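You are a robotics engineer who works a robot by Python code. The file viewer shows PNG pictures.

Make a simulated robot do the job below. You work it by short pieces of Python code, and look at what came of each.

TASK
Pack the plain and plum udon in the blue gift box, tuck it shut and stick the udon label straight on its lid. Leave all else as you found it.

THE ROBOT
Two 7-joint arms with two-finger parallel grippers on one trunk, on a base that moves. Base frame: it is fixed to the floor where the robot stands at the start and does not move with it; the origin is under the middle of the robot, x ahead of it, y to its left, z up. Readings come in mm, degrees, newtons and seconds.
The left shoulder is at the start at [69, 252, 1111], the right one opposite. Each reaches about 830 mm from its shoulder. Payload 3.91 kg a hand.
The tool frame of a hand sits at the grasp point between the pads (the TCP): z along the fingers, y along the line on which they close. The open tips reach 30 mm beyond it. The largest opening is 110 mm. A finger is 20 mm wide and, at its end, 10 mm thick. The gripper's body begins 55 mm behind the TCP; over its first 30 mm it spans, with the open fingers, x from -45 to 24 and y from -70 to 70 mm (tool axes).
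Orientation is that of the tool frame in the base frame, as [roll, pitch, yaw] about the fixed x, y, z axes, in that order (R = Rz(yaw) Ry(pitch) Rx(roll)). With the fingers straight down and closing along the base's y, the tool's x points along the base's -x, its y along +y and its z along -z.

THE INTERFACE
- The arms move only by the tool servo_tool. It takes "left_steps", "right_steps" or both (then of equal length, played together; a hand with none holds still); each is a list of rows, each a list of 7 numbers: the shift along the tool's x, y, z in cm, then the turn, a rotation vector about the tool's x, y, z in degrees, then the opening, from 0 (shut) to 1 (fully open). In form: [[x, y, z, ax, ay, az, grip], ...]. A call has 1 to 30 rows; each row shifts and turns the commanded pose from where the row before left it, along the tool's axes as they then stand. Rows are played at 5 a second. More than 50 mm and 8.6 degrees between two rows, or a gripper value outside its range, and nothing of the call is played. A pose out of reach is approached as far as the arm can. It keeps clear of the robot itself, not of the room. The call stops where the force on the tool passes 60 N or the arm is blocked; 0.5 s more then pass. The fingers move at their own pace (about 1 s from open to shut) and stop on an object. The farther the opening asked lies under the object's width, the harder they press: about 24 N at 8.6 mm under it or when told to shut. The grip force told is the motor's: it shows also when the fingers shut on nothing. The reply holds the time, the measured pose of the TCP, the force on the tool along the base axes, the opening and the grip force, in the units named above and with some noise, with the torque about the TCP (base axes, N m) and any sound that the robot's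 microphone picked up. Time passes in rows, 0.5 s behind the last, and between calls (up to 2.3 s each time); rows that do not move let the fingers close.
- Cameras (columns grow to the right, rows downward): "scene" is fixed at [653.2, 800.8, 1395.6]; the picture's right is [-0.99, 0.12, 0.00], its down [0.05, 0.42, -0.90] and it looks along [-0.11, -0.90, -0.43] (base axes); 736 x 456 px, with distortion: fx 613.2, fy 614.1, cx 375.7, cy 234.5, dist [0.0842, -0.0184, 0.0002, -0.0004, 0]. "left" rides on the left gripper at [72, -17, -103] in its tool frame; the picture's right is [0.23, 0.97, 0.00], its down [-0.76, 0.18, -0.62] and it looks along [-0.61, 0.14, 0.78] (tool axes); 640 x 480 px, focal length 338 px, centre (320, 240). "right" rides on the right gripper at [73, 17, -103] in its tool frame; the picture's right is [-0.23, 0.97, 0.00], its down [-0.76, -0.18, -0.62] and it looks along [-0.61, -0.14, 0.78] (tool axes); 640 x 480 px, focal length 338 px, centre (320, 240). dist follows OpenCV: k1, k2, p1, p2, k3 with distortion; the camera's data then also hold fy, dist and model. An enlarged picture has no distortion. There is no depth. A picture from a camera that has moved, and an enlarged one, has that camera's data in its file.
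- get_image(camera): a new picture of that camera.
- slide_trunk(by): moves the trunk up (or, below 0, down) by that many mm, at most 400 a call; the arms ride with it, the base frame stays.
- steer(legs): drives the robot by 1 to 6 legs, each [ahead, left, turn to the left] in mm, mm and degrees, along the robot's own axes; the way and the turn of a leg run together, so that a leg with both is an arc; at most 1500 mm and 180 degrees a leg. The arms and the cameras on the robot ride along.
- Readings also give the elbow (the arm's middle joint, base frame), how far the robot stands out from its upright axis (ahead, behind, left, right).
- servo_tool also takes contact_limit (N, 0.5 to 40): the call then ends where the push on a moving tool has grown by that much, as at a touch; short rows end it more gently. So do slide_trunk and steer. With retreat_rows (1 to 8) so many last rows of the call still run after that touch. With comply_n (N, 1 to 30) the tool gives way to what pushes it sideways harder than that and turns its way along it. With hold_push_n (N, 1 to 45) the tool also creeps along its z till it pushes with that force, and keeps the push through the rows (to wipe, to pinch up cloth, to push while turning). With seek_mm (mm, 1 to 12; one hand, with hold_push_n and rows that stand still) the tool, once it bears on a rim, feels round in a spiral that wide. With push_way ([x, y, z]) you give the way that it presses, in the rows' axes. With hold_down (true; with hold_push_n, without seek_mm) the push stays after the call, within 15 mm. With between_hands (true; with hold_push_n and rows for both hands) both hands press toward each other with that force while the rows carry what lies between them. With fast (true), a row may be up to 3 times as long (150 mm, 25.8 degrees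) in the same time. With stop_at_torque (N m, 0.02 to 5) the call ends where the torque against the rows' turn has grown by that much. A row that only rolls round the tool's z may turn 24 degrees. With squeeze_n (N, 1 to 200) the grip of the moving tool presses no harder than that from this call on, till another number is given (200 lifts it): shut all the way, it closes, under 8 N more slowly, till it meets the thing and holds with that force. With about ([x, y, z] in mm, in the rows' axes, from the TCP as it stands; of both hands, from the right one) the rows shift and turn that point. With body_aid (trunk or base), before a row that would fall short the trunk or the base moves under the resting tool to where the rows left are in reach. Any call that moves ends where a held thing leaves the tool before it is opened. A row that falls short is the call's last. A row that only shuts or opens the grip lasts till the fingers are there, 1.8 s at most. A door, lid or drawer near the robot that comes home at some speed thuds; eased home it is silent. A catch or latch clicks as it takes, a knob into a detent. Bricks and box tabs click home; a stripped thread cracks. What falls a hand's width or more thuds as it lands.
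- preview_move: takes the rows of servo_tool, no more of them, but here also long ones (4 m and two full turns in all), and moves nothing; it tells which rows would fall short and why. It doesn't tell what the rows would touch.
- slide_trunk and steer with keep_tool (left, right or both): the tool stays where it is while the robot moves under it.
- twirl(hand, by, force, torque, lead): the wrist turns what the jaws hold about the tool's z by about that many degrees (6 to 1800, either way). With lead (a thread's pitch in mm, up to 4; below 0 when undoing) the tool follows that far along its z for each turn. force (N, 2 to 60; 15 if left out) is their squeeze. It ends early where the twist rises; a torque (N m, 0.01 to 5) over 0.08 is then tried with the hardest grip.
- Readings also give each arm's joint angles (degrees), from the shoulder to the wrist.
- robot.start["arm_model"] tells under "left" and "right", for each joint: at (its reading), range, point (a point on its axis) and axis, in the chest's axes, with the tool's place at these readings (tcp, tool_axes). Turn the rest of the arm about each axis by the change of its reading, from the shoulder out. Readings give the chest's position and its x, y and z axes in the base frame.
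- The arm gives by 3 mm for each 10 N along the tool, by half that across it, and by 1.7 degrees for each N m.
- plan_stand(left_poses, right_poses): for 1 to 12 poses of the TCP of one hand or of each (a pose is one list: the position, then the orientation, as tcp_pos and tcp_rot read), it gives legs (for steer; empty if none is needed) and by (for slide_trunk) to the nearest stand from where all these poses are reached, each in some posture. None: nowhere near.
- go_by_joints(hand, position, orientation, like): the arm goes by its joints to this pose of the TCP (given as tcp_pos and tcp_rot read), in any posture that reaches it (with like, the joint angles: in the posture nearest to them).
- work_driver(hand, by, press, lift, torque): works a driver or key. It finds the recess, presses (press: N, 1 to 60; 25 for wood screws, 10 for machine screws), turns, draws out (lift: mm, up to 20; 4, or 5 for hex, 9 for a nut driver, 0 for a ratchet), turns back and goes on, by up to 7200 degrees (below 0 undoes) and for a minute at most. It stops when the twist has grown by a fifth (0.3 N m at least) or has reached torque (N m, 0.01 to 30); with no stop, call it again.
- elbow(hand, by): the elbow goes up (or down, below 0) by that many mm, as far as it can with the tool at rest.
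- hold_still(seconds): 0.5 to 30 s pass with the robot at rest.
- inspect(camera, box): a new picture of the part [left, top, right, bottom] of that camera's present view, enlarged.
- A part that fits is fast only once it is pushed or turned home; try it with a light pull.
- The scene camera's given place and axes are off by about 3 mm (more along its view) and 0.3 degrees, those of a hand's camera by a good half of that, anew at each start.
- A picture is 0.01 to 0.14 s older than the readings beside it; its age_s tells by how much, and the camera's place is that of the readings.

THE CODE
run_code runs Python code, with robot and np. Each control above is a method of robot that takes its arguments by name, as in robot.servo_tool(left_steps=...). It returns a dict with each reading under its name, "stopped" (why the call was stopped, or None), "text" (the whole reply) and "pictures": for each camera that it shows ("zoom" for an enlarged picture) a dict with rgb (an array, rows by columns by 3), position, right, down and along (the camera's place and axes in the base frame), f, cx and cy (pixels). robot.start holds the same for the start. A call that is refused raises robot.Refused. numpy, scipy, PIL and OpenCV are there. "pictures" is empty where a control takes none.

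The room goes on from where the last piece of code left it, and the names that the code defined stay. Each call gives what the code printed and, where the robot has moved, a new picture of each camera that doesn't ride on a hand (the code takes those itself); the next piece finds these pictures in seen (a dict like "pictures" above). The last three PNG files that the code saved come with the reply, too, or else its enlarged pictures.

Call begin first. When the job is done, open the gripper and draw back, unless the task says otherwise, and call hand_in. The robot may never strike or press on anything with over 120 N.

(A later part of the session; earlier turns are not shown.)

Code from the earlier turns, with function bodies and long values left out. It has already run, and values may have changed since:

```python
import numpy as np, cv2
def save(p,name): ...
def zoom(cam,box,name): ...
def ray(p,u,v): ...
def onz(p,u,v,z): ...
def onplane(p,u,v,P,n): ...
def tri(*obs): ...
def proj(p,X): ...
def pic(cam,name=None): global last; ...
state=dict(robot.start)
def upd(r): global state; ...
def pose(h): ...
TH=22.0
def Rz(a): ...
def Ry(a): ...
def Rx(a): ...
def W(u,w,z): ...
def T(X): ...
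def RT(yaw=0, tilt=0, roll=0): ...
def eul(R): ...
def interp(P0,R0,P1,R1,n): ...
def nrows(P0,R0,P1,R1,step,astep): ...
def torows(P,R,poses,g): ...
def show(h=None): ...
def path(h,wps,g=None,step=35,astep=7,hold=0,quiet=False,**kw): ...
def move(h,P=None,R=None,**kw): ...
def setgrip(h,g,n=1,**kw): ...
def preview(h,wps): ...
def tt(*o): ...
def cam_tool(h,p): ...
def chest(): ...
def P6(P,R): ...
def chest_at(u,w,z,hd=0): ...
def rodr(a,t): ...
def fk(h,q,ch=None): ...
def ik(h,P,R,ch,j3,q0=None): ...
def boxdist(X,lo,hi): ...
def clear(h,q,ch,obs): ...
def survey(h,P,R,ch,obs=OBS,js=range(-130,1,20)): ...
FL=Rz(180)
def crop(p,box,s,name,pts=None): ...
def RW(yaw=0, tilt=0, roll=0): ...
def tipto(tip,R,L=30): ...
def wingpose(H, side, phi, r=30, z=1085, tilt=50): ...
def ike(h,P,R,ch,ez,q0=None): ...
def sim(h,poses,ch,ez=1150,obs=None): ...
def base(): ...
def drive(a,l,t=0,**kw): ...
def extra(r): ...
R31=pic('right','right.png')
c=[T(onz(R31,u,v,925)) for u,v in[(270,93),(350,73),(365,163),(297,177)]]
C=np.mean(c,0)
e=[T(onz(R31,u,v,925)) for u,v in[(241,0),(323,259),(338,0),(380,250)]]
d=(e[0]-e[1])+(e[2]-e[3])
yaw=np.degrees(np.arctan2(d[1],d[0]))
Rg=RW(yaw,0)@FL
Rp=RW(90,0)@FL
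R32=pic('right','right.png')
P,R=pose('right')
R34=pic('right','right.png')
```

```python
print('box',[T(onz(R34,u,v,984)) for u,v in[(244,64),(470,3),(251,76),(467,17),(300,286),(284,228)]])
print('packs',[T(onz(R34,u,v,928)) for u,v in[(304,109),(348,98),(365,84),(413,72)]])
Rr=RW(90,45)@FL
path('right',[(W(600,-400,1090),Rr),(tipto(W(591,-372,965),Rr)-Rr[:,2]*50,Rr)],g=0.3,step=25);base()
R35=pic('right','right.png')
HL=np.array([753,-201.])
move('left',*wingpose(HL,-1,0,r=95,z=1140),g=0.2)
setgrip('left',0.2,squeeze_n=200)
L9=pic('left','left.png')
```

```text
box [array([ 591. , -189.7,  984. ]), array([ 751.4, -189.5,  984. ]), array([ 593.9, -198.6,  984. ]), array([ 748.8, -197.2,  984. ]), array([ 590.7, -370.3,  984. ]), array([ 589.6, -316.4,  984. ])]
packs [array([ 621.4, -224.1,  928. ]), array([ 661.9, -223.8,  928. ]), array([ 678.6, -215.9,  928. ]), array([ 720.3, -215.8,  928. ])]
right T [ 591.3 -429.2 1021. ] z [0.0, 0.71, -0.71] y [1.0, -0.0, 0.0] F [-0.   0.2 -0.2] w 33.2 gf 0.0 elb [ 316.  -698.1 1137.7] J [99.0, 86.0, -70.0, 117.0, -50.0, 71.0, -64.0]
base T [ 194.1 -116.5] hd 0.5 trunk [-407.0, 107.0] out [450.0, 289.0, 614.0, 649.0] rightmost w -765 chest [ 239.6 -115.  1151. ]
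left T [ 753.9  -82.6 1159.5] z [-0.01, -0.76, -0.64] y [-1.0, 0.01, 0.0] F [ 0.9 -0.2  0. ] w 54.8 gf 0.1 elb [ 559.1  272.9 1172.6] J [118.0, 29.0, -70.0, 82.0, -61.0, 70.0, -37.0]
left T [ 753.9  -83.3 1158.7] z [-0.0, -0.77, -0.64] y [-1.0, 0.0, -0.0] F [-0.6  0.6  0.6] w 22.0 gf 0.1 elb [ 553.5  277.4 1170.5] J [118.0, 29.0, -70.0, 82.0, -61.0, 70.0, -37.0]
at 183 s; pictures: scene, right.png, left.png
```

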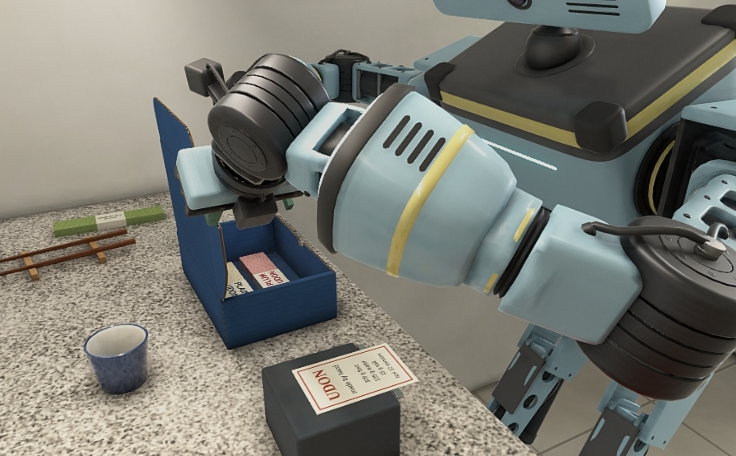

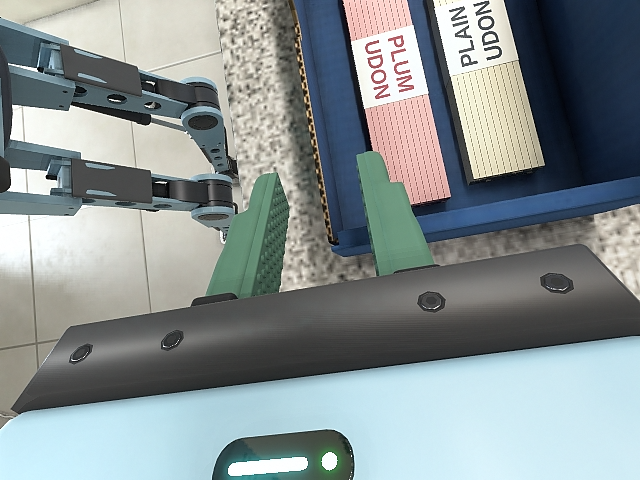

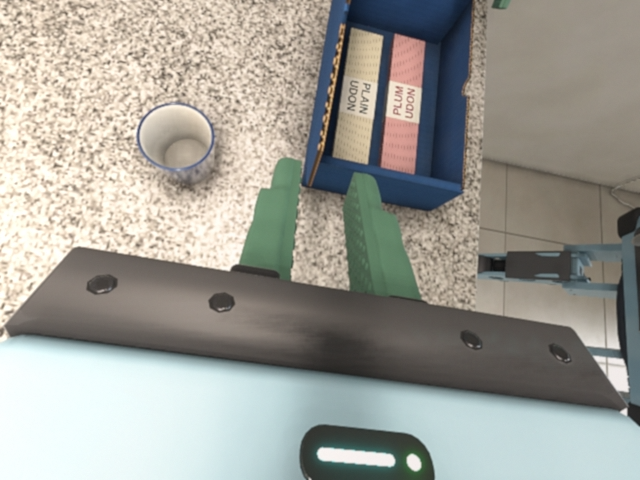

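```python
print('front',[T(onz(R35,u,v,984)) for u,v in[(333,243),(298,30)]])
print('wing',T(onplane(L9,320,150,W(0,-135,0),W(0,1,0))),T(onplane(L9,343,25,W(0,-200,0),W(0,1,0))),T(onz(L9,320,150,1110)))
move('right',tipto(W(591,-372,965),Rr),Rr,step=7,contact_limit=3)
setgrip('right',0,n=3,squeeze_n=12)
HL=np.array([757,-202.])
move('left',*wingpose(HL,-1,0,r=30,z=1085),step=10,contact_limit=3)
L10=pic('left','left.png')
```

```text
front [array([ 592.1, -433.5,  984. ]), array([ 592.4, -319.9,  984. ])]
wing [ 753.8 -135.  1115.3] [ 753.4 -200.  1131.6] [ 753.2 -137.7 1110. ]
right T [ 589.8 -392.5  987. ] z [-0.0, 0.71, -0.71] y [1.0, -0.0, -0.0] F [-0.   0.4 -1.2] w 33.2 gf 0.0 elb [ 329.1 -692.3 1132.6] J [95.0, 82.0, -73.0, 120.0, -55.0, 63.0, -62.0]
right T [ 589.8 -392.6  987. ] z [0.0, 0.71, -0.71] y [1.0, -0.0, 0.0] F [-0.6  0.4 -0.3] w 2.9 gf 11.7 elb [ 329.4 -694.5 1130.9] J [95.0, 83.0, -73.0, 121.0, -55.0, 63.0, -62.0]
left T [ 754.4 -151.3 1104.5] z [-0.0, -0.77, -0.64] y [-1.0, 0.0, 0.0] F [-0.3  0.3  0.5] w 22.0 gf 0.0 elb [ 578.   232.2 1147.6] J [114.0, 21.0, -74.0, 81.0, -67.0, 62.0, -35.0]
at 191 s; pictures: scene, left.png
```

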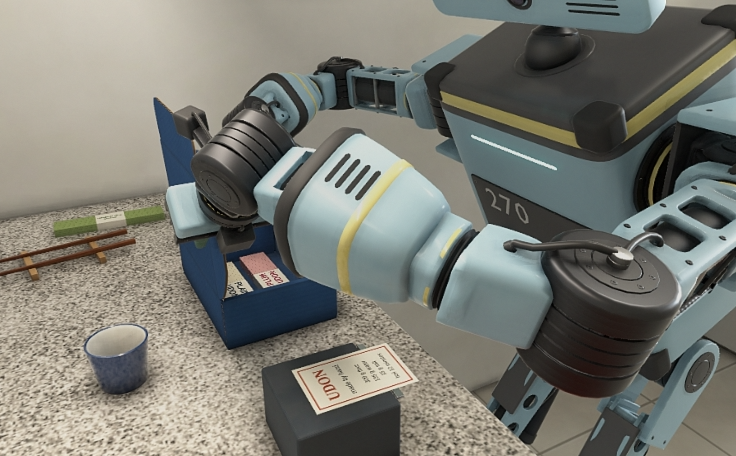

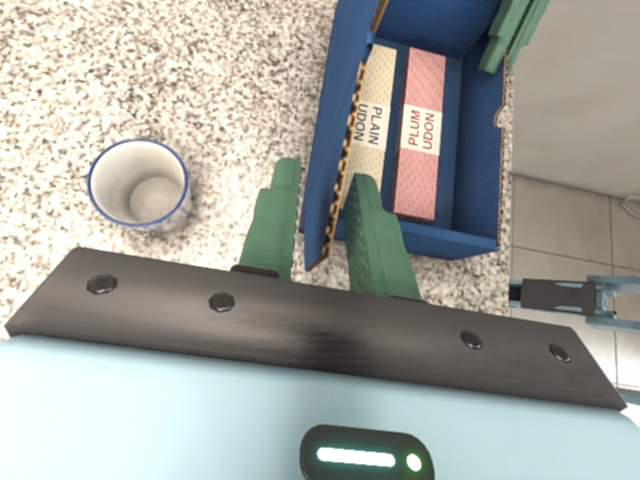

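```python
HL=np.array([752,-202.])
preview('left',[wingpose(HL,-1,a) for a in range(0,137,8)])
move('left',*wingpose(HL,-1,0),g=0.12)
setgrip('left',0.05,n=2)
r=path('left',[wingpose(HL,-1,a) for a in list(range(5,136,5))+[137]],hold=2)
print(state['left_ft_torque'])
L11=pic('left','z1.png')
```

```text
left hand would fall short: row 15, 16, 17, 18 (row 15: the arm would meet the robot's body; short by 3.0 mm and 4.0 degrees; no clear posture reaches the last pose from here; it does with the base 0.0 mm ahead and -100.0 to the left; it does with the tool turned by [-7.0, -18.0, -23.0] degrees about the base axes; with body_aid the robot looks for a place from which the rows are in reach)
left T [ 751.8 -148.8 1104.7] z [-0.0, -0.77, -0.64] y [-1.0, 0.0, 0.0] F [-0.  -0.6 -0.8] w 13.1 gf 0.1 elb [ 573.7  234.4 1148.6] J [114.0, 22.0, -74.0, 82.0, -67.0, 62.0, -34.0]
left T [ 751.7 -149.  1104.2] z [-0.0, -0.77, -0.64] y [-1.0, 0.0, 0.0] F [-0.1  0.4 -0.2] w 6.1 gf 0.1 elb [ 573.7  234.4 1148.6] J [114.0, 22.0, -74.0, 82.0, -67.0, 62.0, -34.0]
  >> None ["left hand out of reach, approached as far as the arm can: row 24 (row 24: the arm would meet the robot's body; short by 5.0 mm and 5.0 degrees)"]
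left T [ 705.4 -219.9 1102.6] z [0.71, 0.3, -0.64] y [0.39, -0.92, -0.0] F [0.1 0.9 0.4] w 6.0 gf 0.9 elb [ 567.5   31.6 1199.9] J [125.0, -14.0, -86.0, 81.0, -129.0, 113.0, 106.0]
[-0.02, 0.01, -0.02]
at 198 s; pictures: scene, z1.png
```

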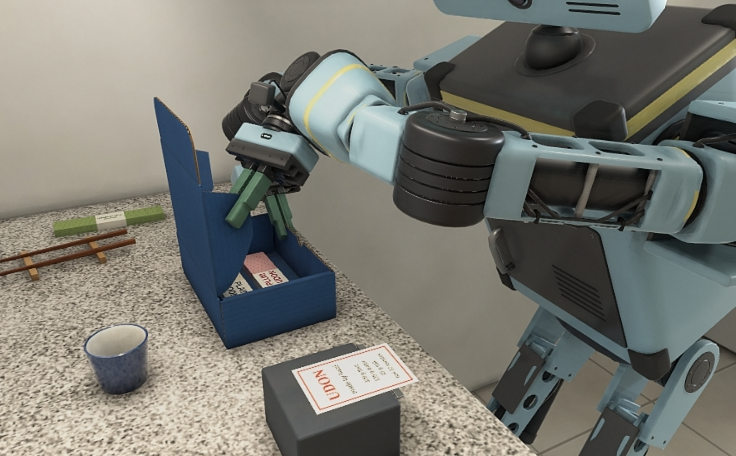

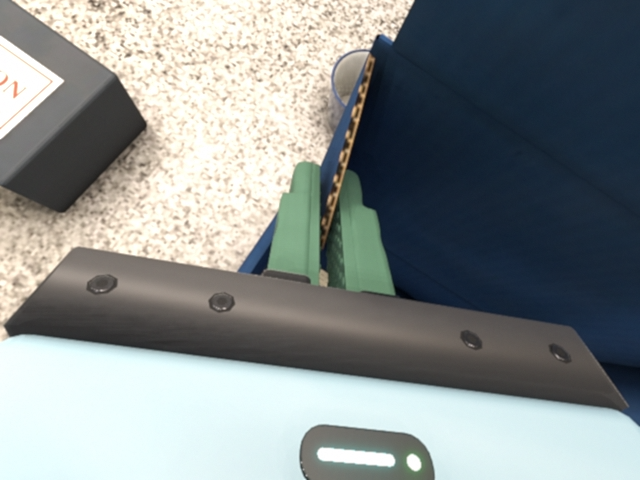

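```python
drive(0,-15,-14,keep_tool='both')
preview('left',[wingpose(HL,-1,a) for a in range(115,139,4)])
```

```text
base T [ 193.2 -131.2] hd -13.8 trunk [-415.0, 99.0] out [549.0, 285.0, 320.0, 586.0] rightmost w -717 chest [ 234.2 -139.6 1161.2]
left T [ 704.5 -222.3 1103.4] z [0.71, 0.29, -0.64] y [0.38, -0.92, 0.0] F [-0.1  0.8  0.5] w 5.6 gf 0.5 elb [ 624.9   24.1 1236.2] J [130.0, 6.0, -93.0, 99.0, -118.0, 116.0, 120.0]
right T [ 589.3 -395.   985.6] z [0.01, 0.71, -0.7] y [1.0, -0.01, 0.0] F [0.6 0.4 0.7] w 2.9 gf 12.6 elb [ 326.4 -693.8 1105.9] J [100.0, 57.0, -77.0, 109.0, -60.0, 67.0, -59.0]
every row is in reach
at 200 s; pictures: scene
```

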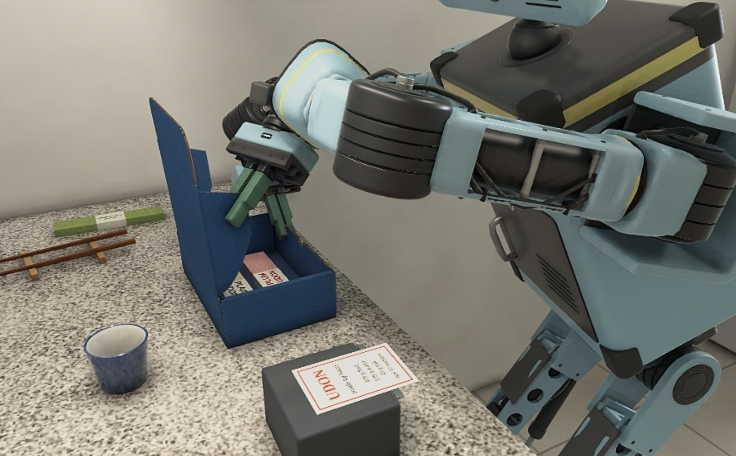

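```python
HL=np.array([751.5,-204.])
r=path('left',[wingpose(HL,-1,a) for a in range(116,138,3)],hold=6)
print(state['left_ft_torque'])
L11=pic('left','z1.png')
r=path('left',[wingpose(HL,-1,a) for a in range(132,109,-5)],hold=1)
r=path('left',[wingpose(HL,-1,a) for a in (108,105,102,99,96)],g=0.3,hold=3)
L12=pic('left','z2.png')
P,R=pose('left')
move('left',P-R[:,2]*70+W(0,0,15),R,step=15)
L13=pic('left','left.png')
```

```text
left T [ 716.6 -242.8 1102.4] z [0.53, 0.56, -0.64] y [0.73, -0.69, -0.0] F [ 0.5  0.9 -0.7] w 6.1 gf 2.5 elb [ 589.   -46.3 1268.8] J [140.0, -8.0, -106.0, 74.0, -97.0, 115.0, 132.0]
[-0.02, -0.04, -0.12]
left T [ 702.2 -223.2 1103.2] z [0.71, 0.29, -0.64] y [0.38, -0.93, 0.0] F [ 0.3 -0.3 -0.1] w 5.5 gf 0.1 elb [ 587.    14.9 1315.5] J [149.0, 2.0, -110.0, 99.0, -100.0, 99.0, 126.0]
left T [ 698.2 -211.5 1104.2] z [0.76, 0.08, -0.64] y [0.1, -0.99, 0.0] F [-0.1  1.   0.4] w 32.6 gf 0.1 elb [ 592.2   64.6 1326.4] J [151.0, 10.0, -110.0, 111.0, -107.0, 90.0, 118.0]
left T [ 643.9 -214.5 1166. ] z [0.76, 0.08, -0.64] y [0.1, -0.99, 0.0] F [0.5 0.1 0.1] w 32.6 gf 0.1 elb [ 565.8   60.9 1360. ] J [158.0, 9.0, -102.0, 113.0, -97.0, 95.0, 118.0]
at 208 s; pictures: scene, z1.png, z2.png, left.png
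```

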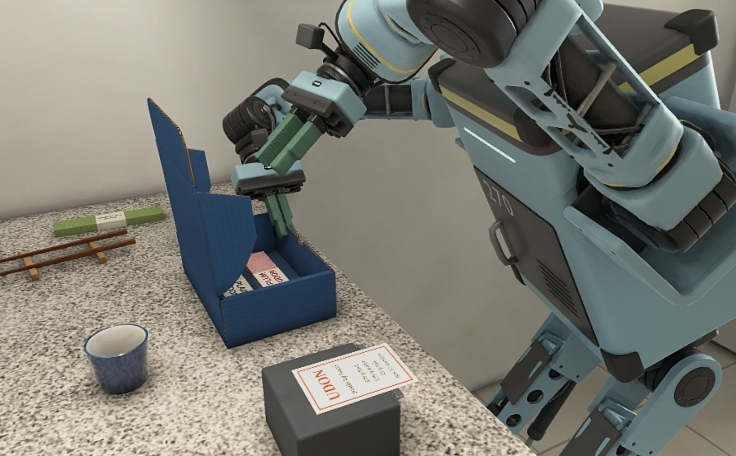

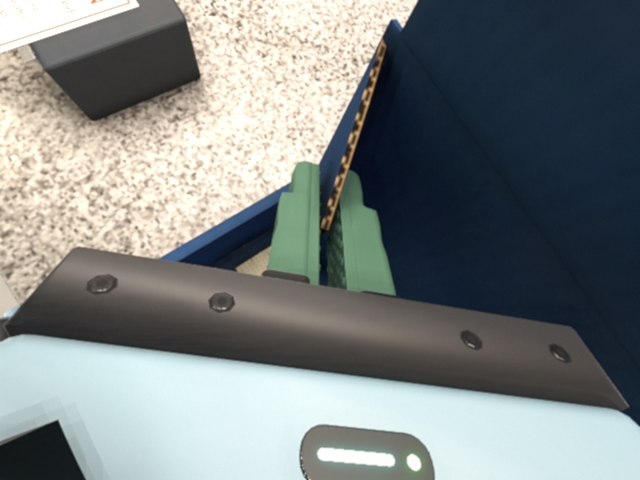

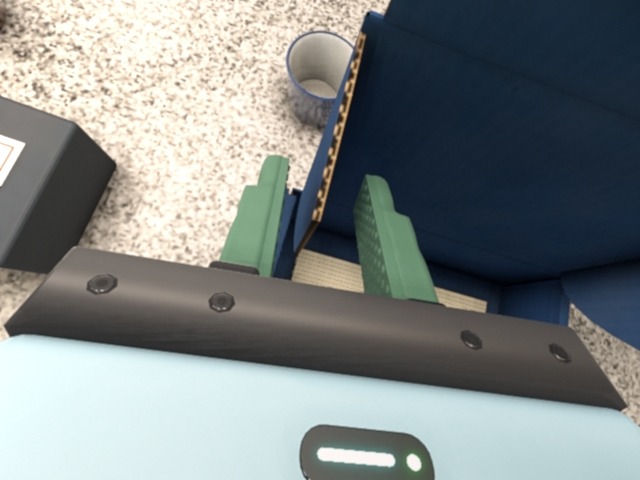

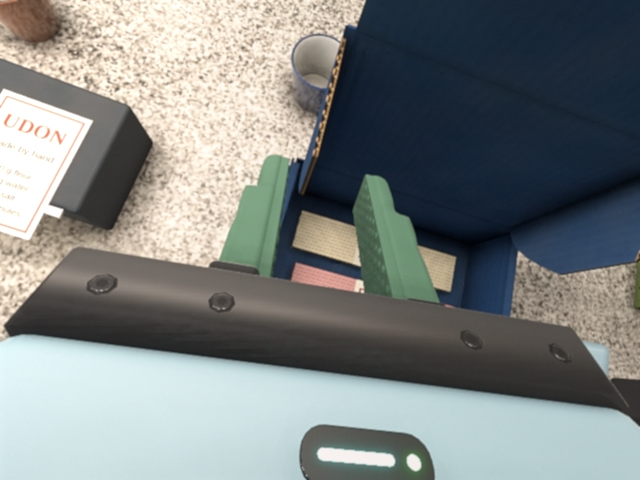

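```python
print(tt((L12,363,33),(L13,345,38)),tt((L12,317,220),(L13,317,153)))
move('left',W(600,-290,1200),RW(0,75)@FL,g=1,step=25,astep=6)
L14=pic('left','left.png')
zs=zoom('scene',[120,80,330,300],'z1.png')
```

```text
(array([ 746.5, -205.9, 1145.7]), array([0.5, 0.5])) (array([ 696.6, -209.5, 1115.9]), array([0.1, 0.1]))
left T [ 600.7 -291.2 1200.2] z [0.97, 0.0, -0.26] y [0.0, -1.0, 0.0] F [-0.6  0.6  0.5] w 109.8 gf 0.0 elb [ 509.4  -29.7 1381.7] J [164.0, -8.0, -103.0, 110.0, -110.0, 103.0, 125.0]
at 210 s; pictures: scene, left.png, z1.png
```

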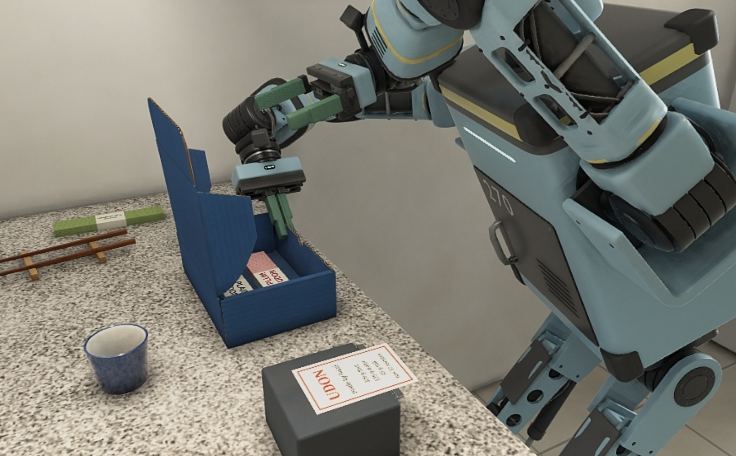

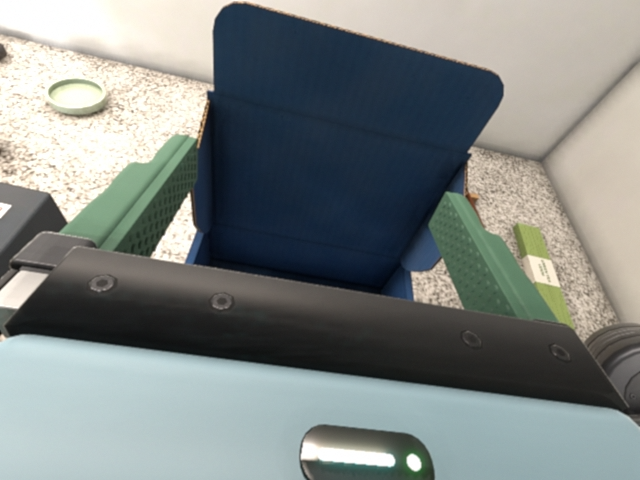

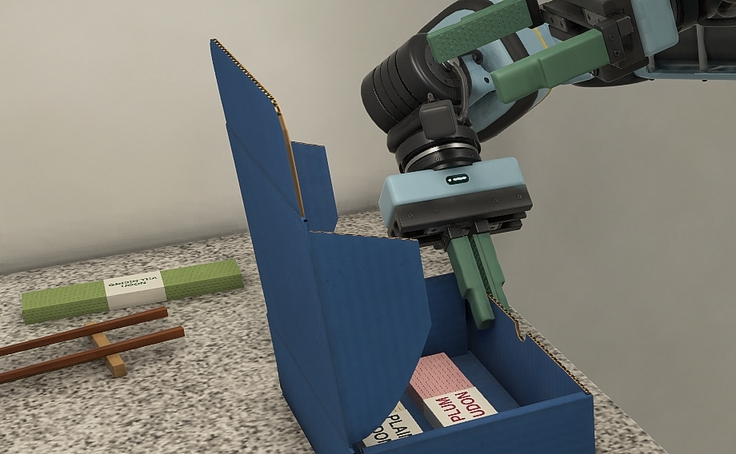

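```python
zl1=zoom('left',[170,0,330,160],'z1.png')
zl2=zoom('left',[390,50,550,230],'z2.png')
print('crease L',tt((L14,208,92),(zs,304,220)),'crease R',tt((L14,470,154),(zs,226,124)))
print('wingL tip',tt((L14,196,152),(zs,418,240)),tt((L13,317,153),(zs,418,240)),'wingR tip',tt((L14,465,197),(zs,324,146)))
print('wingL root',tt((L13,345,38),(zs,310,233)))
print('flap top',tt((L14,236,3),(zs,272,98)),tt((L14,490,70),(zs,213,39)))
```

```text
crease L (array([ 759.6, -206.4, 1137. ]), array([2.4, 2.4])) crease R (array([ 758.2, -427.2, 1137.2]), array([2.7, 2.7]))
wingL tip (array([ 700.9, -206.9, 1117.9]), array([10.8, 10.8])) (array([ 695.1, -208. , 1111.4]), array([3.7, 3.7])) wingR tip (array([ 701.2, -409.2, 1125.9]), array([13.3, 13.3]))
wingL root (array([ 758. , -205.4, 1129.2]), array([2.9, 2.9]))
flap top (array([ 762.8, -226.7, 1203.1]), array([0.8, 0.8])) (array([ 761.7, -402. , 1203.3]), array([2.7, 2.7]))
at 210 s; pictures: z1.png, z2.png
```

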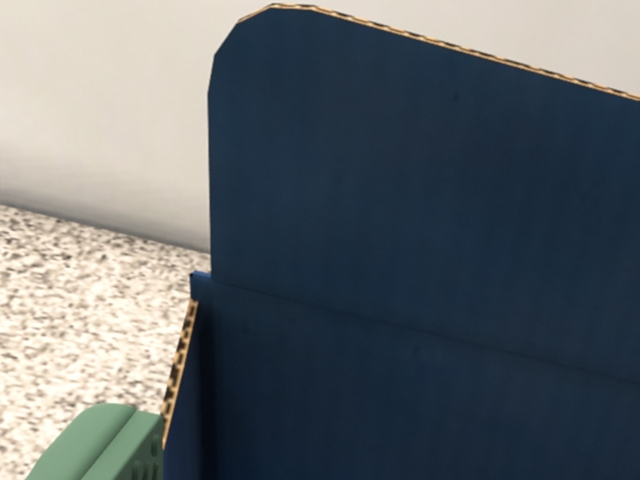

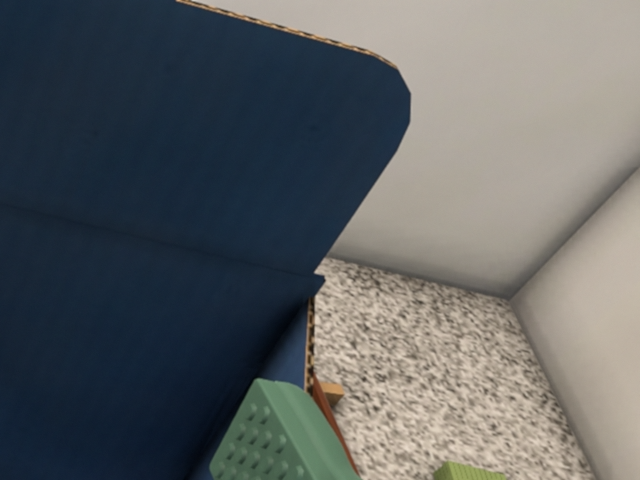

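```python
nl=W(1,0,-0.075)
print('flapL',[T(onplane(zl1,u,v,W(757,0,1138),nl)) for u,v in[(212,280),(209,95),(215,54),(192,272),(192,295)]])
print('flapR',[T(onplane(zl2,u,v,W(757,0,1138),nl)) for u,v in[(313,274),(410,120),(410,93),(325,277),(314,296)]])
nw=W(-16,0,61)
print('wingL',[T(onplane(zl1,u,v,W(757,0,1130),nw)) for u,v in[(198,302),(165,445)]],'wingR',[T(onplane(zl2,u,v,W(757,0,1130),nw)) for u,v in[(308,299),(305,388)]])
HU,HZ,LL=748.0,986.0,152.5
def crease(al,w=0): return np.array([HU-LL*np.cos(np.radians(al)),w,HZ+LL*np.sin(np.radians(al))])
def flappose(al,beta,r=36,w=-320,ob=25):
    d=np.array([-np.cos(np.radians(beta)),0,np.sin(np.radians(beta))])   # crease -> flap tip
    z=-d*np.cos(np.radians(ob))+np.array([0,-1,0])*np.sin(np.radians(ob))
    x=-d*np.sin(np.radians(ob))+np.array([0,1,0])*np.cos(np.radians(ob))
    y=np.cross(z,x);R=Rz(TH)@np.stack([x,y,z],1)
    return tipto(W(*(crease(al,w)+d*r)),R),R
seq=[flappose(94,94,r=90,ob=35),flappose(94,94,ob=35)]+[flappose(94,b,ob=35) for b in(70,45,20,0)]+[flappose(a,0,ob=35) for a in(110,125,140,147)]
print(np.round(Rz(TH).T@seq[0][1],2))
OBS2=dict(box=([588,-440,910],[750,-190,985]),disp=([635,-25,910],[760,95,987]))
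for b in [None]:
    q=None
    for P,R in seq:
        q,e=ike('left',P,R,chest(),1200,q if q is not None else [110,30,-70,80,-70,70,-120]);c,el,wr=clear('left',q,chest(),OBS2)
        print('  e%.0f'%e,np.round(q).astype(int).tolist(),c,'elb',el.round(),'wr',wr.round())
```

```text
flapL [array([ 757.2, -212.9, 1141.2]), array([ 760.5, -212.7, 1184.2]), array([ 761.1, -214.1, 1192.6]), array([ 757.3, -208. , 1142.1]), array([ 756.8, -207.8, 1135.9])]
flapR [array([ 757.3, -424. , 1141.5]), array([ 761.1, -422.5, 1192.6]), array([ 761.6, -418. , 1199.1]), array([ 757.3, -428.2, 1141.4]), array([ 756.7, -428.8, 1134.1])]
wingL [array([ 761.4, -208. , 1131.2]), array([ 717.5, -210.6, 1119.6])] wingR [array([ 759.3, -429.3, 1130.6]), array([ 726.1, -426.6, 1121.9])]
[[-0.   1.  -0.1]
 [ 0.8 -0.  -0.6]
 [-0.6 -0.1 -0.8]]
  e52 [126, 11, -59, 72, -90, 85, -172] {'box': 269, 'disp': 157} elb [ 638.   59. 1220.] wr [ 721. -182. 1394.]
  e46 [123, 14, -64, 78, -90, 80, -172] {'box': 239, 'disp': 139} elb [ 644.   74. 1199.] wr [ 721. -187. 1345.]
  e27 [144, 20, -95, 94, -91, 56, -172] {'box': 226, 'disp': 217} elb [ 613.  112. 1295.] wr [ 652. -193. 1325.]
  e1 [142, 20, -94, 105, -114, 59, -172] {'box': 203, 'disp': 210} elb [ 618.  115. 1285.] wr [ 604. -194. 1290.]
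  e0 [127, 19, -89, 117, -152, 76, -172] {'box': 152, 'disp': 147} elb [ 643.  102. 1208.] wr [ 555. -194. 1212.]
  e3 [159, 1, -130, 120, -164, 75, -130] {'box': 103, 'disp': 192} elb [ 559.   20. 1359.] wr [ 540. -197. 1140.]
  e4 [169, -14, -147, 114, -164, 65, -107] {'box': 91, 'disp': 177} elb [ 499.  -43. 1384.] wr [ 580. -199. 1130.]
  e12 [162, -11, -147, 108, -164, 64, -113] {'box': 77, 'disp': 171} elb [ 532.  -35. 1360.] wr [ 610. -208. 1117.]
  e19 [155, -9, -147, 102, -164, 62, -117] {'box': 56, 'disp': 162} elb [ 558.  -32. 1332.] wr [ 635. -216. 1096.]
  e22 [152, -9, -147, 99, -164, 62, -119] {'box': 43, 'disp': 155} elb [ 568.  -32. 1318.] wr [ 645. -219. 1084.]
at 210 s; pictures: none, as the robot has not moved
```

```python
def flappose(al,beta,r=36,w=-310,ob=35,cam=-1):
    d=np.array([-np.cos(np.radians(beta)),0,np.sin(np.radians(beta))])
    z=-d*np.cos(np.radians(ob))+np.array([0,-1,0])*np.sin(np.radians(ob))
    x=cam*(-d*np.sin(np.radians(ob))+np.array([0,1,0])*np.cos(np.radians(ob)))
    y=np.cross(z,x);R=Rz(TH)@np.stack([x,y,z],1)
    return tipto(W(*(crease(al,w)+d*r)),R),R
seq=[flappose(94,94,r=95),flappose(94,94)]+[flappose(94,b) for b in(70,45,20,0)]+[flappose(a,-3) for a in(100,110)]
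for ez in(1150,1300):
    q=None
    for P,R in seq:
        q,e=ike('left',P,R,chest(),ez,q if q is not None else [110,30,-70,80,-70,70,0]);c,el,wr=clear('left',q,chest(),OBS2)
        print('  e%.0f'%e,np.round(q).astype(int).tolist(),c,'elb',el.round(),'wr',wr.round())
preview('left',[(W(640,-200,1290),RW(-45,55)@FL)]+seq)
```

```text
e0 [119, -12, -13, 50, -127, 115, -27] {'box': 179, 'disp': 136} elb [ 611.  -49. 1190.] wr [ 778. -184. 1412.]
  e0 [113, 0, -35, 63, -106, 104, -19] {'box': 184, 'disp': 94} elb [ 635.    3. 1151.] wr [ 774. -184. 1354.]
  e0 [114, 10, -50, 87, -110, 92, -14] {'box': 216, 'disp': 93} elb [ 646.   55. 1150.] wr [ 685. -184. 1341.]
  e0 [115, 16, -62, 107, -129, 84, -9] {'box': 204, 'disp': 93} elb [ 649.   87. 1150.] wr [ 606. -184. 1291.]
  e0 [116, 20, -77, 119, -155, 81, -3] {'box': 152, 'disp': 93} elb [ 649.  104. 1150.] wr [ 556. -184. 1212.]
  e4 [160, 2, -131, 122, -164, 75, 51] {'box': 104, 'disp': 189} elb [ 558.   27. 1362.] wr [ 539. -188. 1142.]
  e4 [170, -13, -145, 119, -164, 72, 72] {'box': 88, 'disp': 173} elb [ 495.  -41. 1389.] wr [ 555. -189. 1125.]
  e8 [168, -13, -147, 115, -164, 70, 71] {'box': 81, 'disp': 168} elb [ 506.  -42. 1380.] wr [ 577. -194. 1121.]
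  e0 [144, 8, -91, 50, -50, 81, -28] {'box': 305, 'disp': 221} elb [ 606.   46. 1300.] wr [ 778. -184. 1413.]
  e0 [145, 13, -103, 63, -42, 68, -29] {'box': 246, 'disp': 220} elb [ 610.   72. 1299.] wr [ 774. -184. 1354.]
  e0 [145, 20, -96, 87, -76, 57, -12] {'box': 237, 'disp': 220} elb [ 611.  113. 1300.] wr [ 685. -184. 1341.]
  e0 [146, 22, -98, 107, -112, 56, 8] {'box': 204, 'disp': 221} elb [ 610.  125. 1300.] wr [ 606. -184. 1291.]
  e0 [146, 18, -107, 119, -147, 66, 25] {'box': 152, 'disp': 209} elb [ 611.  107. 1300.] wr [ 556. -184. 1212.]
  e2 [166, -4, -137, 122, -164, 73, 60] {'box': 102, 'disp': 185} elb [ 530.    4. 1382.] wr [ 541. -186. 1139.]
  e4 [170, -13, -145, 119, -164, 72, 71] {'box': 88, 'disp': 174} elb [ 495.  -40. 1389.] wr [ 555. -189. 1126.]
  e8 [168, -13, -147, 115, -164, 70, 71] {'box': 82, 'disp': 169} elb [ 505.  -42. 1380.] wr [ 577. -194. 1122.]
left hand would fall short: row 8, 9 (row 8: joint 1, 5 at its end (1 is at the shoulder); short by 17.0 mm and 4.0 degrees; another posture of the arm reaches the last pose; with body_aid the robot looks for a place from which the rows are in reach)
at 210 s; pictures: scene
```

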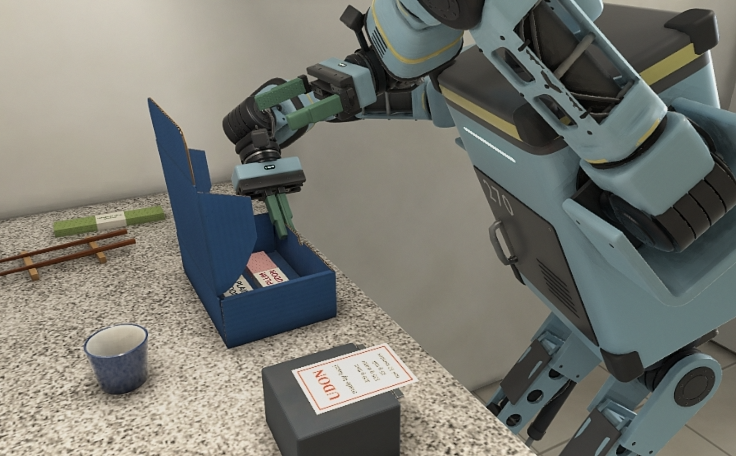

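```python
seq=[flappose(94,94,r=100),flappose(94,94)]+[flappose(94+(94-b)*0.1,b) for b in(70,45,20,15)]+[flappose(a,15) for a in(115,128)]
preview('left',[(W(640,-200,1290),RW(-45,55)@FL)]+seq)
path('left',[(W(640,-200,1290),RW(-45,55)@FL),flappose(94,94,r=100)],g=0.22,step=25,astep=6)
setgrip('left',0.22)
L15=pic('left','left.png')
```

```text
every row is in reach
left T [ 766.5 -293.5 1261.8] z [-0.06, -0.57, -0.82] y [-1.0, 0.01, 0.07] F [-0.3  0.   0.2] w 23.8 gf 0.2 elb [ 617.4   33.1 1267.3] J [136.0, 6.0, -71.0, 48.0, -68.0, 89.0, -24.0]
left T [ 766.6 -293.1 1261.5] z [-0.06, -0.57, -0.82] y [-1.0, 0.0, 0.07] F [ 0.8 -0.2  0.4] w 23.8 gf 0.1 elb [ 615.1   35.9 1266. ] J [136.0, 6.0, -71.0, 49.0, -68.0, 89.0, -24.0]
at 214 s; pictures: scene, left.png
```

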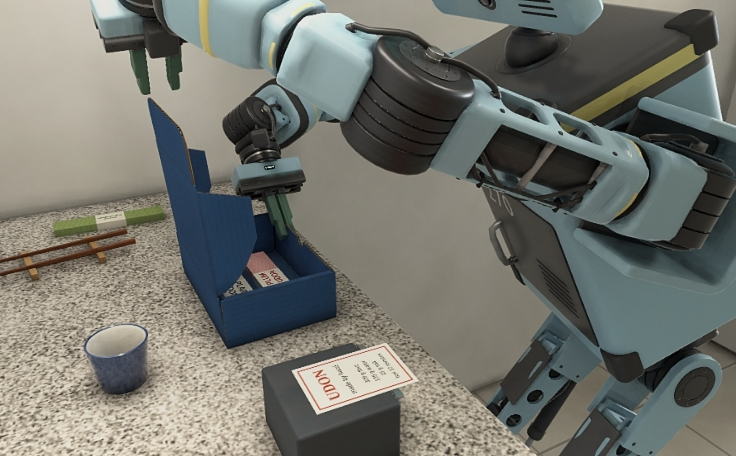

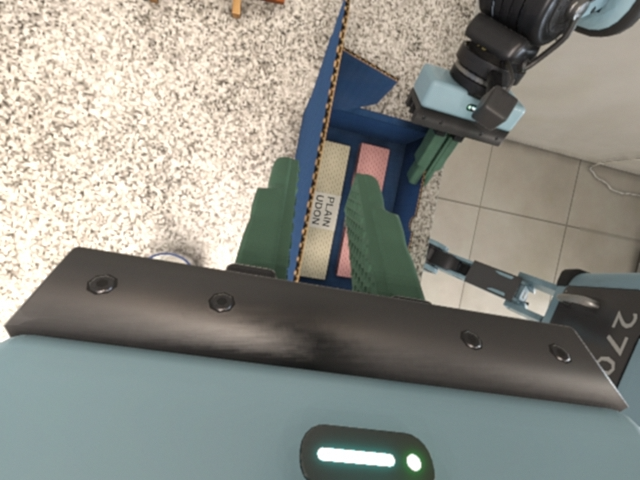

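```python
print([T(onz(L15,u,v,1203.5)) for u,v in[(346,5),(297,280)]])
move('left',*flappose(94,94),step=8,contact_limit=3)
setgrip('left',0.07,n=1)
setgrip('left',0,n=2,squeeze_n=12)
L16=pic('left','z1.png')
r=path('left',[flappose(94+(94-b)*0.08,b) for b in range(89,40,-5)],hold=2)
print(state['left_ft_torque']);show('right')
L17=pic('left','left.png')
```

```text
[array([ 763.9, -409.7, 1203.5]), array([ 762.8, -259.3, 1203.5])]
left T [ 764.5 -291.7 1200. ] z [-0.06, -0.57, -0.82] y [-1.0, 0.0, 0.07] F [-0.9  0.6 -0.4] w 23.8 gf 0.1 elb [ 633.6   58.7 1228.4] J [130.0, 12.0, -73.0, 62.0, -70.0, 82.0, -20.0]
left T [ 764.6 -291.7 1199.9] z [-0.06, -0.57, -0.82] y [-1.0, 0.0, 0.07] F [-0.5  0.1  0.1] w 8.5 gf 0.1 elb [ 633.6   58.7 1228.4] J [130.0, 12.0, -73.0, 62.0, -71.0, 82.0, -20.0]
left T [ 764.7 -291.7 1199.9] z [-0.06, -0.57, -0.82] y [-1.0, 0.0, 0.07] F [-0.2  0.1 -0.4] w 2.6 gf 12.8 elb [ 633.6   58.7 1228.4] J [130.0, 12.0, -73.0, 62.0, -71.0, 82.0, -20.0]
left T [ 721.6 -293.8 1179.9] z [0.59, -0.58, -0.56] y [-0.69, 0.0, -0.72] F [-1.5  1.1  3.8] w 2.7 gf 12.9 elb [ 628.8  122.9 1257. ] J [137.0, 22.0, -89.0, 106.0, -117.0, 63.0, 4.0]
[-0.05, 0.14, -0.21]
right T [ 589.4 -395.1  985.4] z [0.01, 0.71, -0.71] y [1.0, -0.01, 0.0] F [ 1.1  0.1 -1.3] w 2.9 gf 12.2 elb [ 329.6 -695.2 1100.1] J [102.0, 57.0, -76.0, 110.0, -60.0, 67.0, -58.0]
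at 221 s; pictures: scene, z1.png, left.png
```

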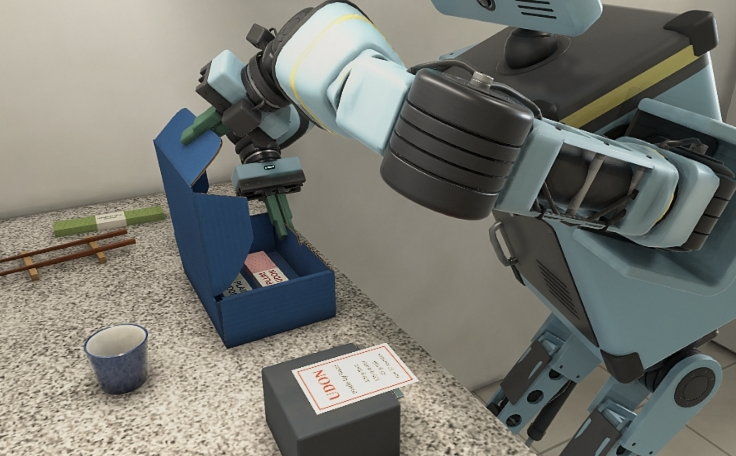

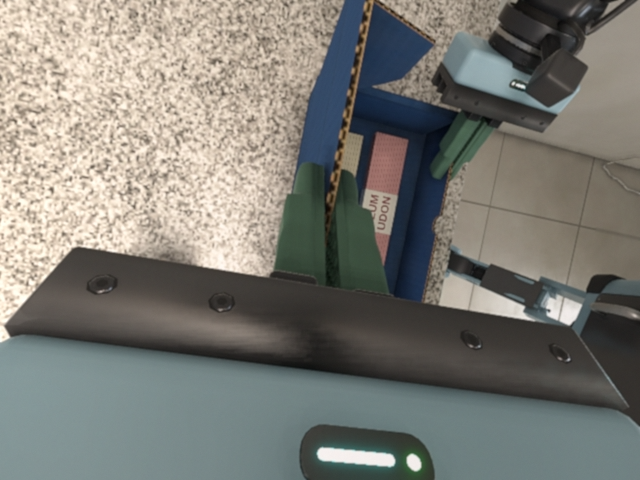

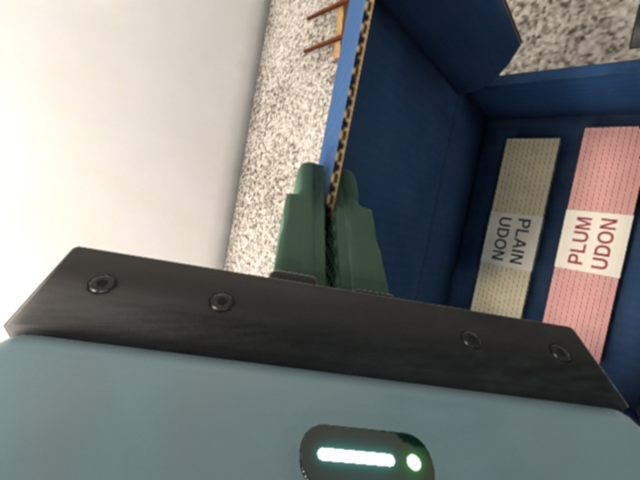

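```python
r=path('left',[flappose(98+(44-b)*0.2,b) for b in range(39,14,-4)]+[flappose(a,15) for a in (107,110,113,116)],hold=2)
print(state['left_ft_torque']);show('right')
r=path('left',[flappose(a,15) for a in (118,120,122,124,126,128)],hold=4)
print(state['left_ft_torque']);show('right')
L18=pic('left','z1.png')
zs=zoom('scene',[90,80,350,350],'z2.png')
```

```text
left T [ 757.9 -294.1 1140.7] z [0.79, -0.58, -0.2] y [-0.25, -0.0, -0.97] F [-0.2 -3.7  7.7] w 2.7 gf 12.9 elb [ 638.6  117.7 1219.6] J [132.0, 22.0, -100.0, 112.0, -160.0, 64.0, 13.0]
[0.03, -0.22, -0.15]
right T [ 589.3 -394.8  985.7] z [0.01, 0.71, -0.71] y [1.0, -0.01, 0.0] F [1.1 1.6 0.8] w 2.9 gf 12.0 elb [ 324.6 -693.5 1096.1] J [102.0, 57.0, -76.0, 110.0, -60.0, 67.0, -58.0]
left T [ 784.5 -292.5 1126.3] z [0.8, -0.57, -0.2] y [-0.25, -0.0, -0.97] F [ 4.8 -4.5 11.2] w 3.0 gf 13.7 elb [ 642.2  122.9 1202.6] J [129.0, 23.0, -101.0, 108.0, -162.0, 60.0, 12.0]
[0.04, -0.51, -0.08]
right T [ 589.  -395.2  984.1] z [0.01, 0.71, -0.71] y [1.0, -0.0, 0.0] F [-0.9  2.4 -0.7] w 2.9 gf 12.5 elb [ 326.9 -694.3 1097.3] J [102.0, 57.0, -76.0, 110.0, -60.0, 68.0, -58.0]
at 226 s; pictures: scene, z1.png, z2.png
```

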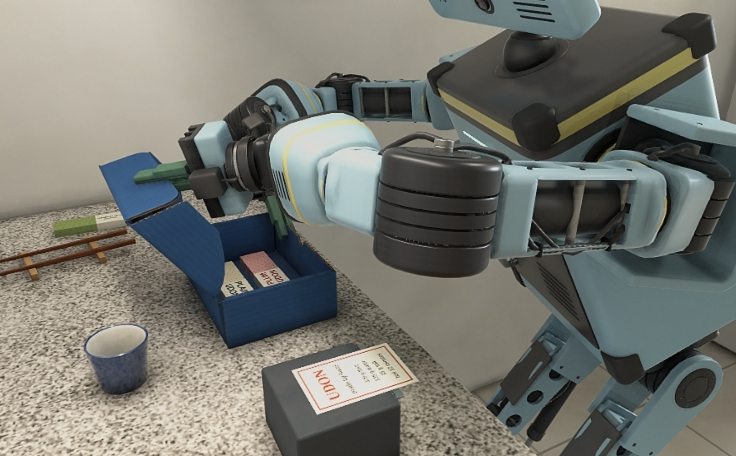

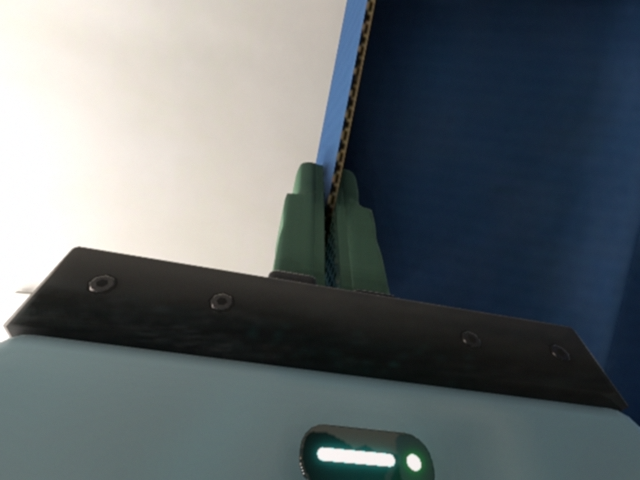

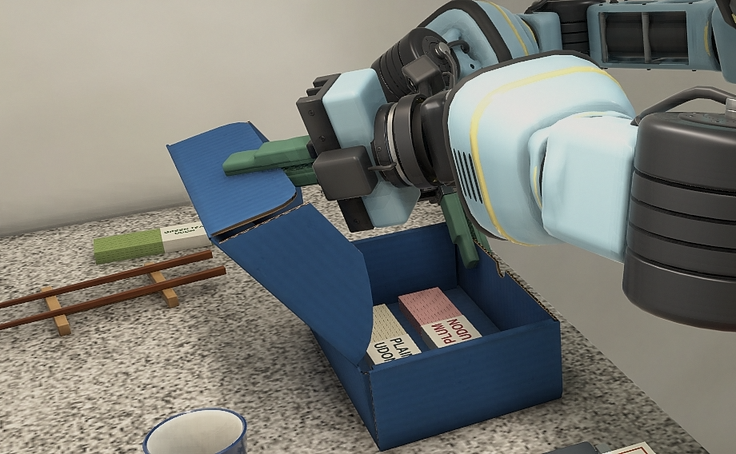

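```python
r=path('left',[flappose(a,b) for a,b in [(124,16),(120,17),(116,18),(112,20),(108,22),(104,24),(100,26),(97,27)]],hold=2)
print(state['left_ft_torque'])
setgrip('left',0.25,n=2)
P,R=pose('left')
d=W(-np.cos(np.radians(27)),0,np.sin(np.radians(27)))
path('left',[(P+d*60,R),(P+d*70+W(0,80,30),R)],step=15)
L19=pic('left','left.png')
zs=zoom('scene',[110,80,350,350],'z2.png')
```

```text
left T [ 713.  -293.  1162.1] z [0.73, -0.57, -0.38] y [-0.46, 0.0, -0.89] F [ 1.5 -1.7  9.6] w 4.2 gf 11.0 elb [ 630.2  120.6 1249.5] J [136.0, 22.0, -94.0, 115.0, -140.0, 68.0, 12.0]
[0.1, -0.52, 0.16]
left T [ 712.3 -292.2 1164.5] z [0.74, -0.57, -0.36] y [-0.44, -0.0, -0.9] F [-0.8 -0.  -0.4] w 27.6 gf 0.1 elb [ 630.2  120.6 1249.5] J [136.0, 22.0, -94.0, 115.0, -141.0, 68.0, 12.0]
left T [ 651.7 -212.8 1222.7] z [0.72, -0.56, -0.4] y [-0.48, 0.01, -0.88] F [0.  0.  0.3] w 27.6 gf 0.0 elb [ 601.9  190.4 1285.6] J [145.0, 33.0, -86.0, 130.0, -125.0, 75.0, 10.0]
at 233 s; pictures: scene, left.png, z2.png
```

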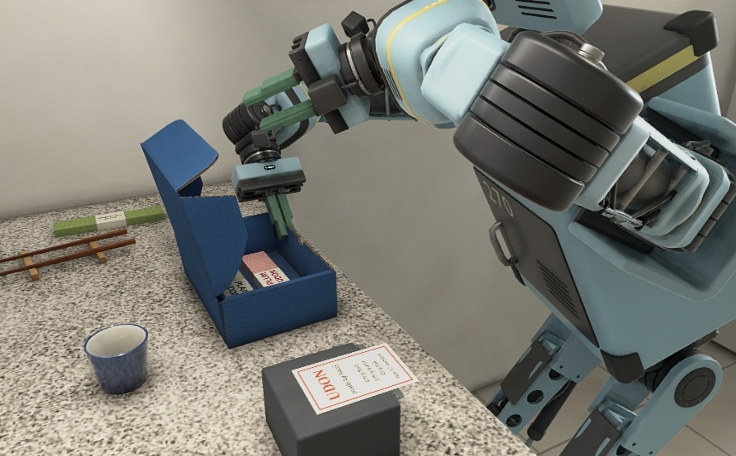

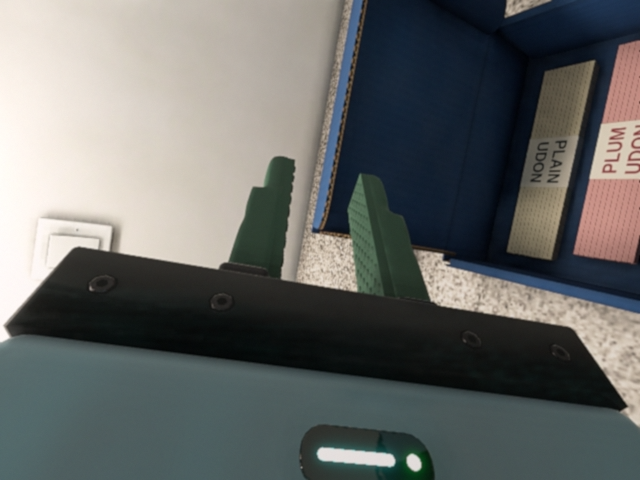

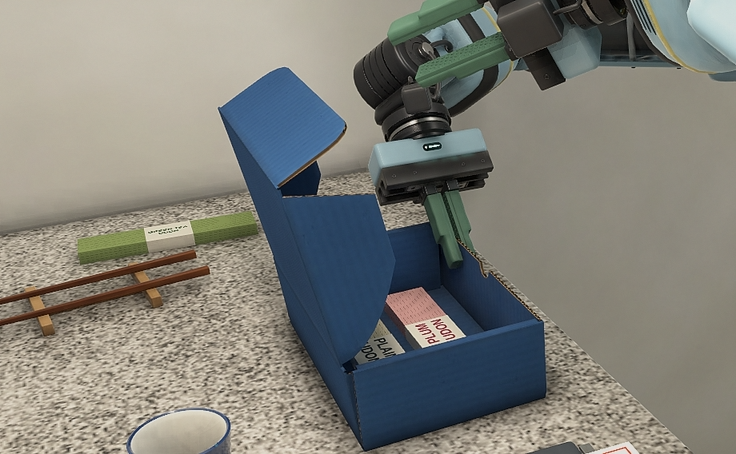

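```python
def side(p,u,v,w=-206): return T(onplane(p,u,v,W(0,w,0),W(0,1,0)))[[0,2]]
h,c,f=side(zs,345,366),side(zs,277,188),side(zs,341,140,-211)
print(h,c,f,'alpha',np.degrees(np.arctan2(c[1]-h[1],h[0]-c[0])),'beta',np.degrees(np.arctan2(f[1]-c[1],c[0]-f[0])))
setgrip('right',0.25,n=2,squeeze_n=200)
P,R=pose('right')
path('right',[(P-R[:,2]*50+W(0,0,20),R),(W(580,-470,1120),RW(70,35)@FL)],step=20);base()
R36=pic('right','right.png')
```

```text
[748.3 979.4] [ 779.4 1132.6] [ 730.  1158.1] alpha 101.47512369069761 beta 27.264352649205957
right T [ 588.7 -395.5  984.2] z [0.01, 0.71, -0.71] y [1.0, -0.0, 0.0] F [-0.3 -0.5  1.2] w 27.8 gf 0.1 elb [ 328.8 -692.4 1097.6] J [102.0, 57.0, -76.0, 110.0, -60.0, 68.0, -58.0]
right T [ 580.1 -471.1 1120.7] z [0.2, 0.54, -0.82] y [0.94, -0.34, 0.0] F [-0.1  0.6 -0.2] w 27.8 gf 0.1 elb [ 289.3 -711.8 1163.3] J [122.0, 64.0, -72.0, 110.0, -60.0, 81.0, -34.0]
base T [ 193.2 -131.2] hd -13.8 trunk [-406.0, 109.0] out [511.0, 290.0, 471.0, 613.0] rightmost w -744 chest [ 237.1 -141.6 1148.7]
at 236 s; pictures: scene, right.png
```

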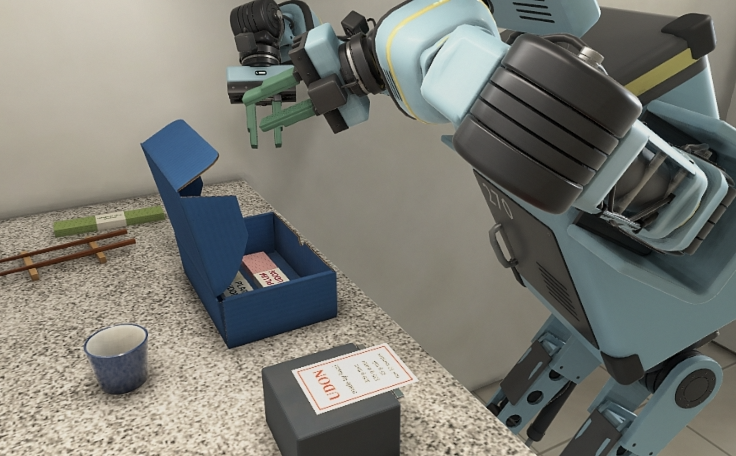

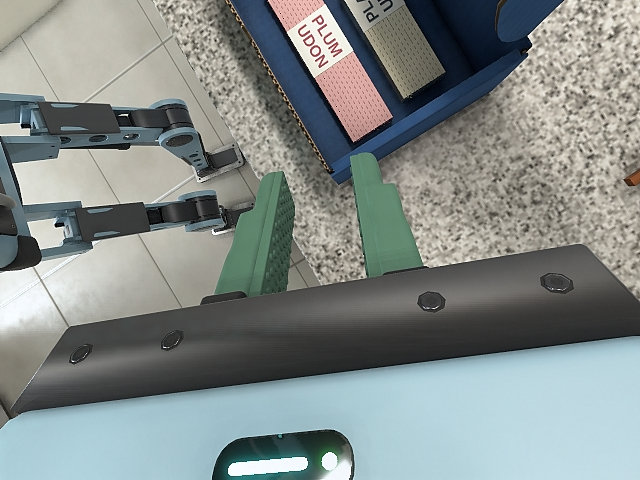

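```python
move('left',W(560,-60,1150),RW(-50,50)@FL,g=0)
HU,HZ=747.5,983.0
Rt=RW(90,25)@FL
def lidpose(al,s=125,w=-315,off=0):
    a=np.radians(al)
    K=np.array([HU-s*np.cos(a)+(1.5+off)*np.sin(a),w,HZ+s*np.sin(a)+(1.5+off)*np.cos(a)])
    return tipto(W(*(K+np.array([10,0,4.2]))),Rt),Rt
wp=[(W(640,-420,1250),Rt),(W(760,-330,1235),Rt),(W(803,-328,1200),Rt),lidpose(108)]
preview('right',wp+[lidpose(a) for a in (90,60,30,0)])
```

```text
>> None ['left hand out of reach, approached as far as the arm can: row 6 (row 6: joint 4 at its end (1 is at the shoulder); short by 7.0 mm and 2.0 degrees)']
left T [ 602.4 -126.  1182.3] z [0.61, -0.55, -0.57] y [-0.79, -0.41, -0.46] F [0.4 0.6 0.3] w 0.0 gf 0.1 elb [ 584.4  268.5 1243.5] J [140.0, 48.0, -76.0, 144.0, -108.0, 78.0, 42.0]
right hand would fall short: row 3 (row 3: the arm is stretched; short by 15.0 mm and 0.0 degrees; another posture of the arm reaches the last pose; with body_aid the robot looks for a place from which the rows are in reach)
at 237 s; pictures: scene
```

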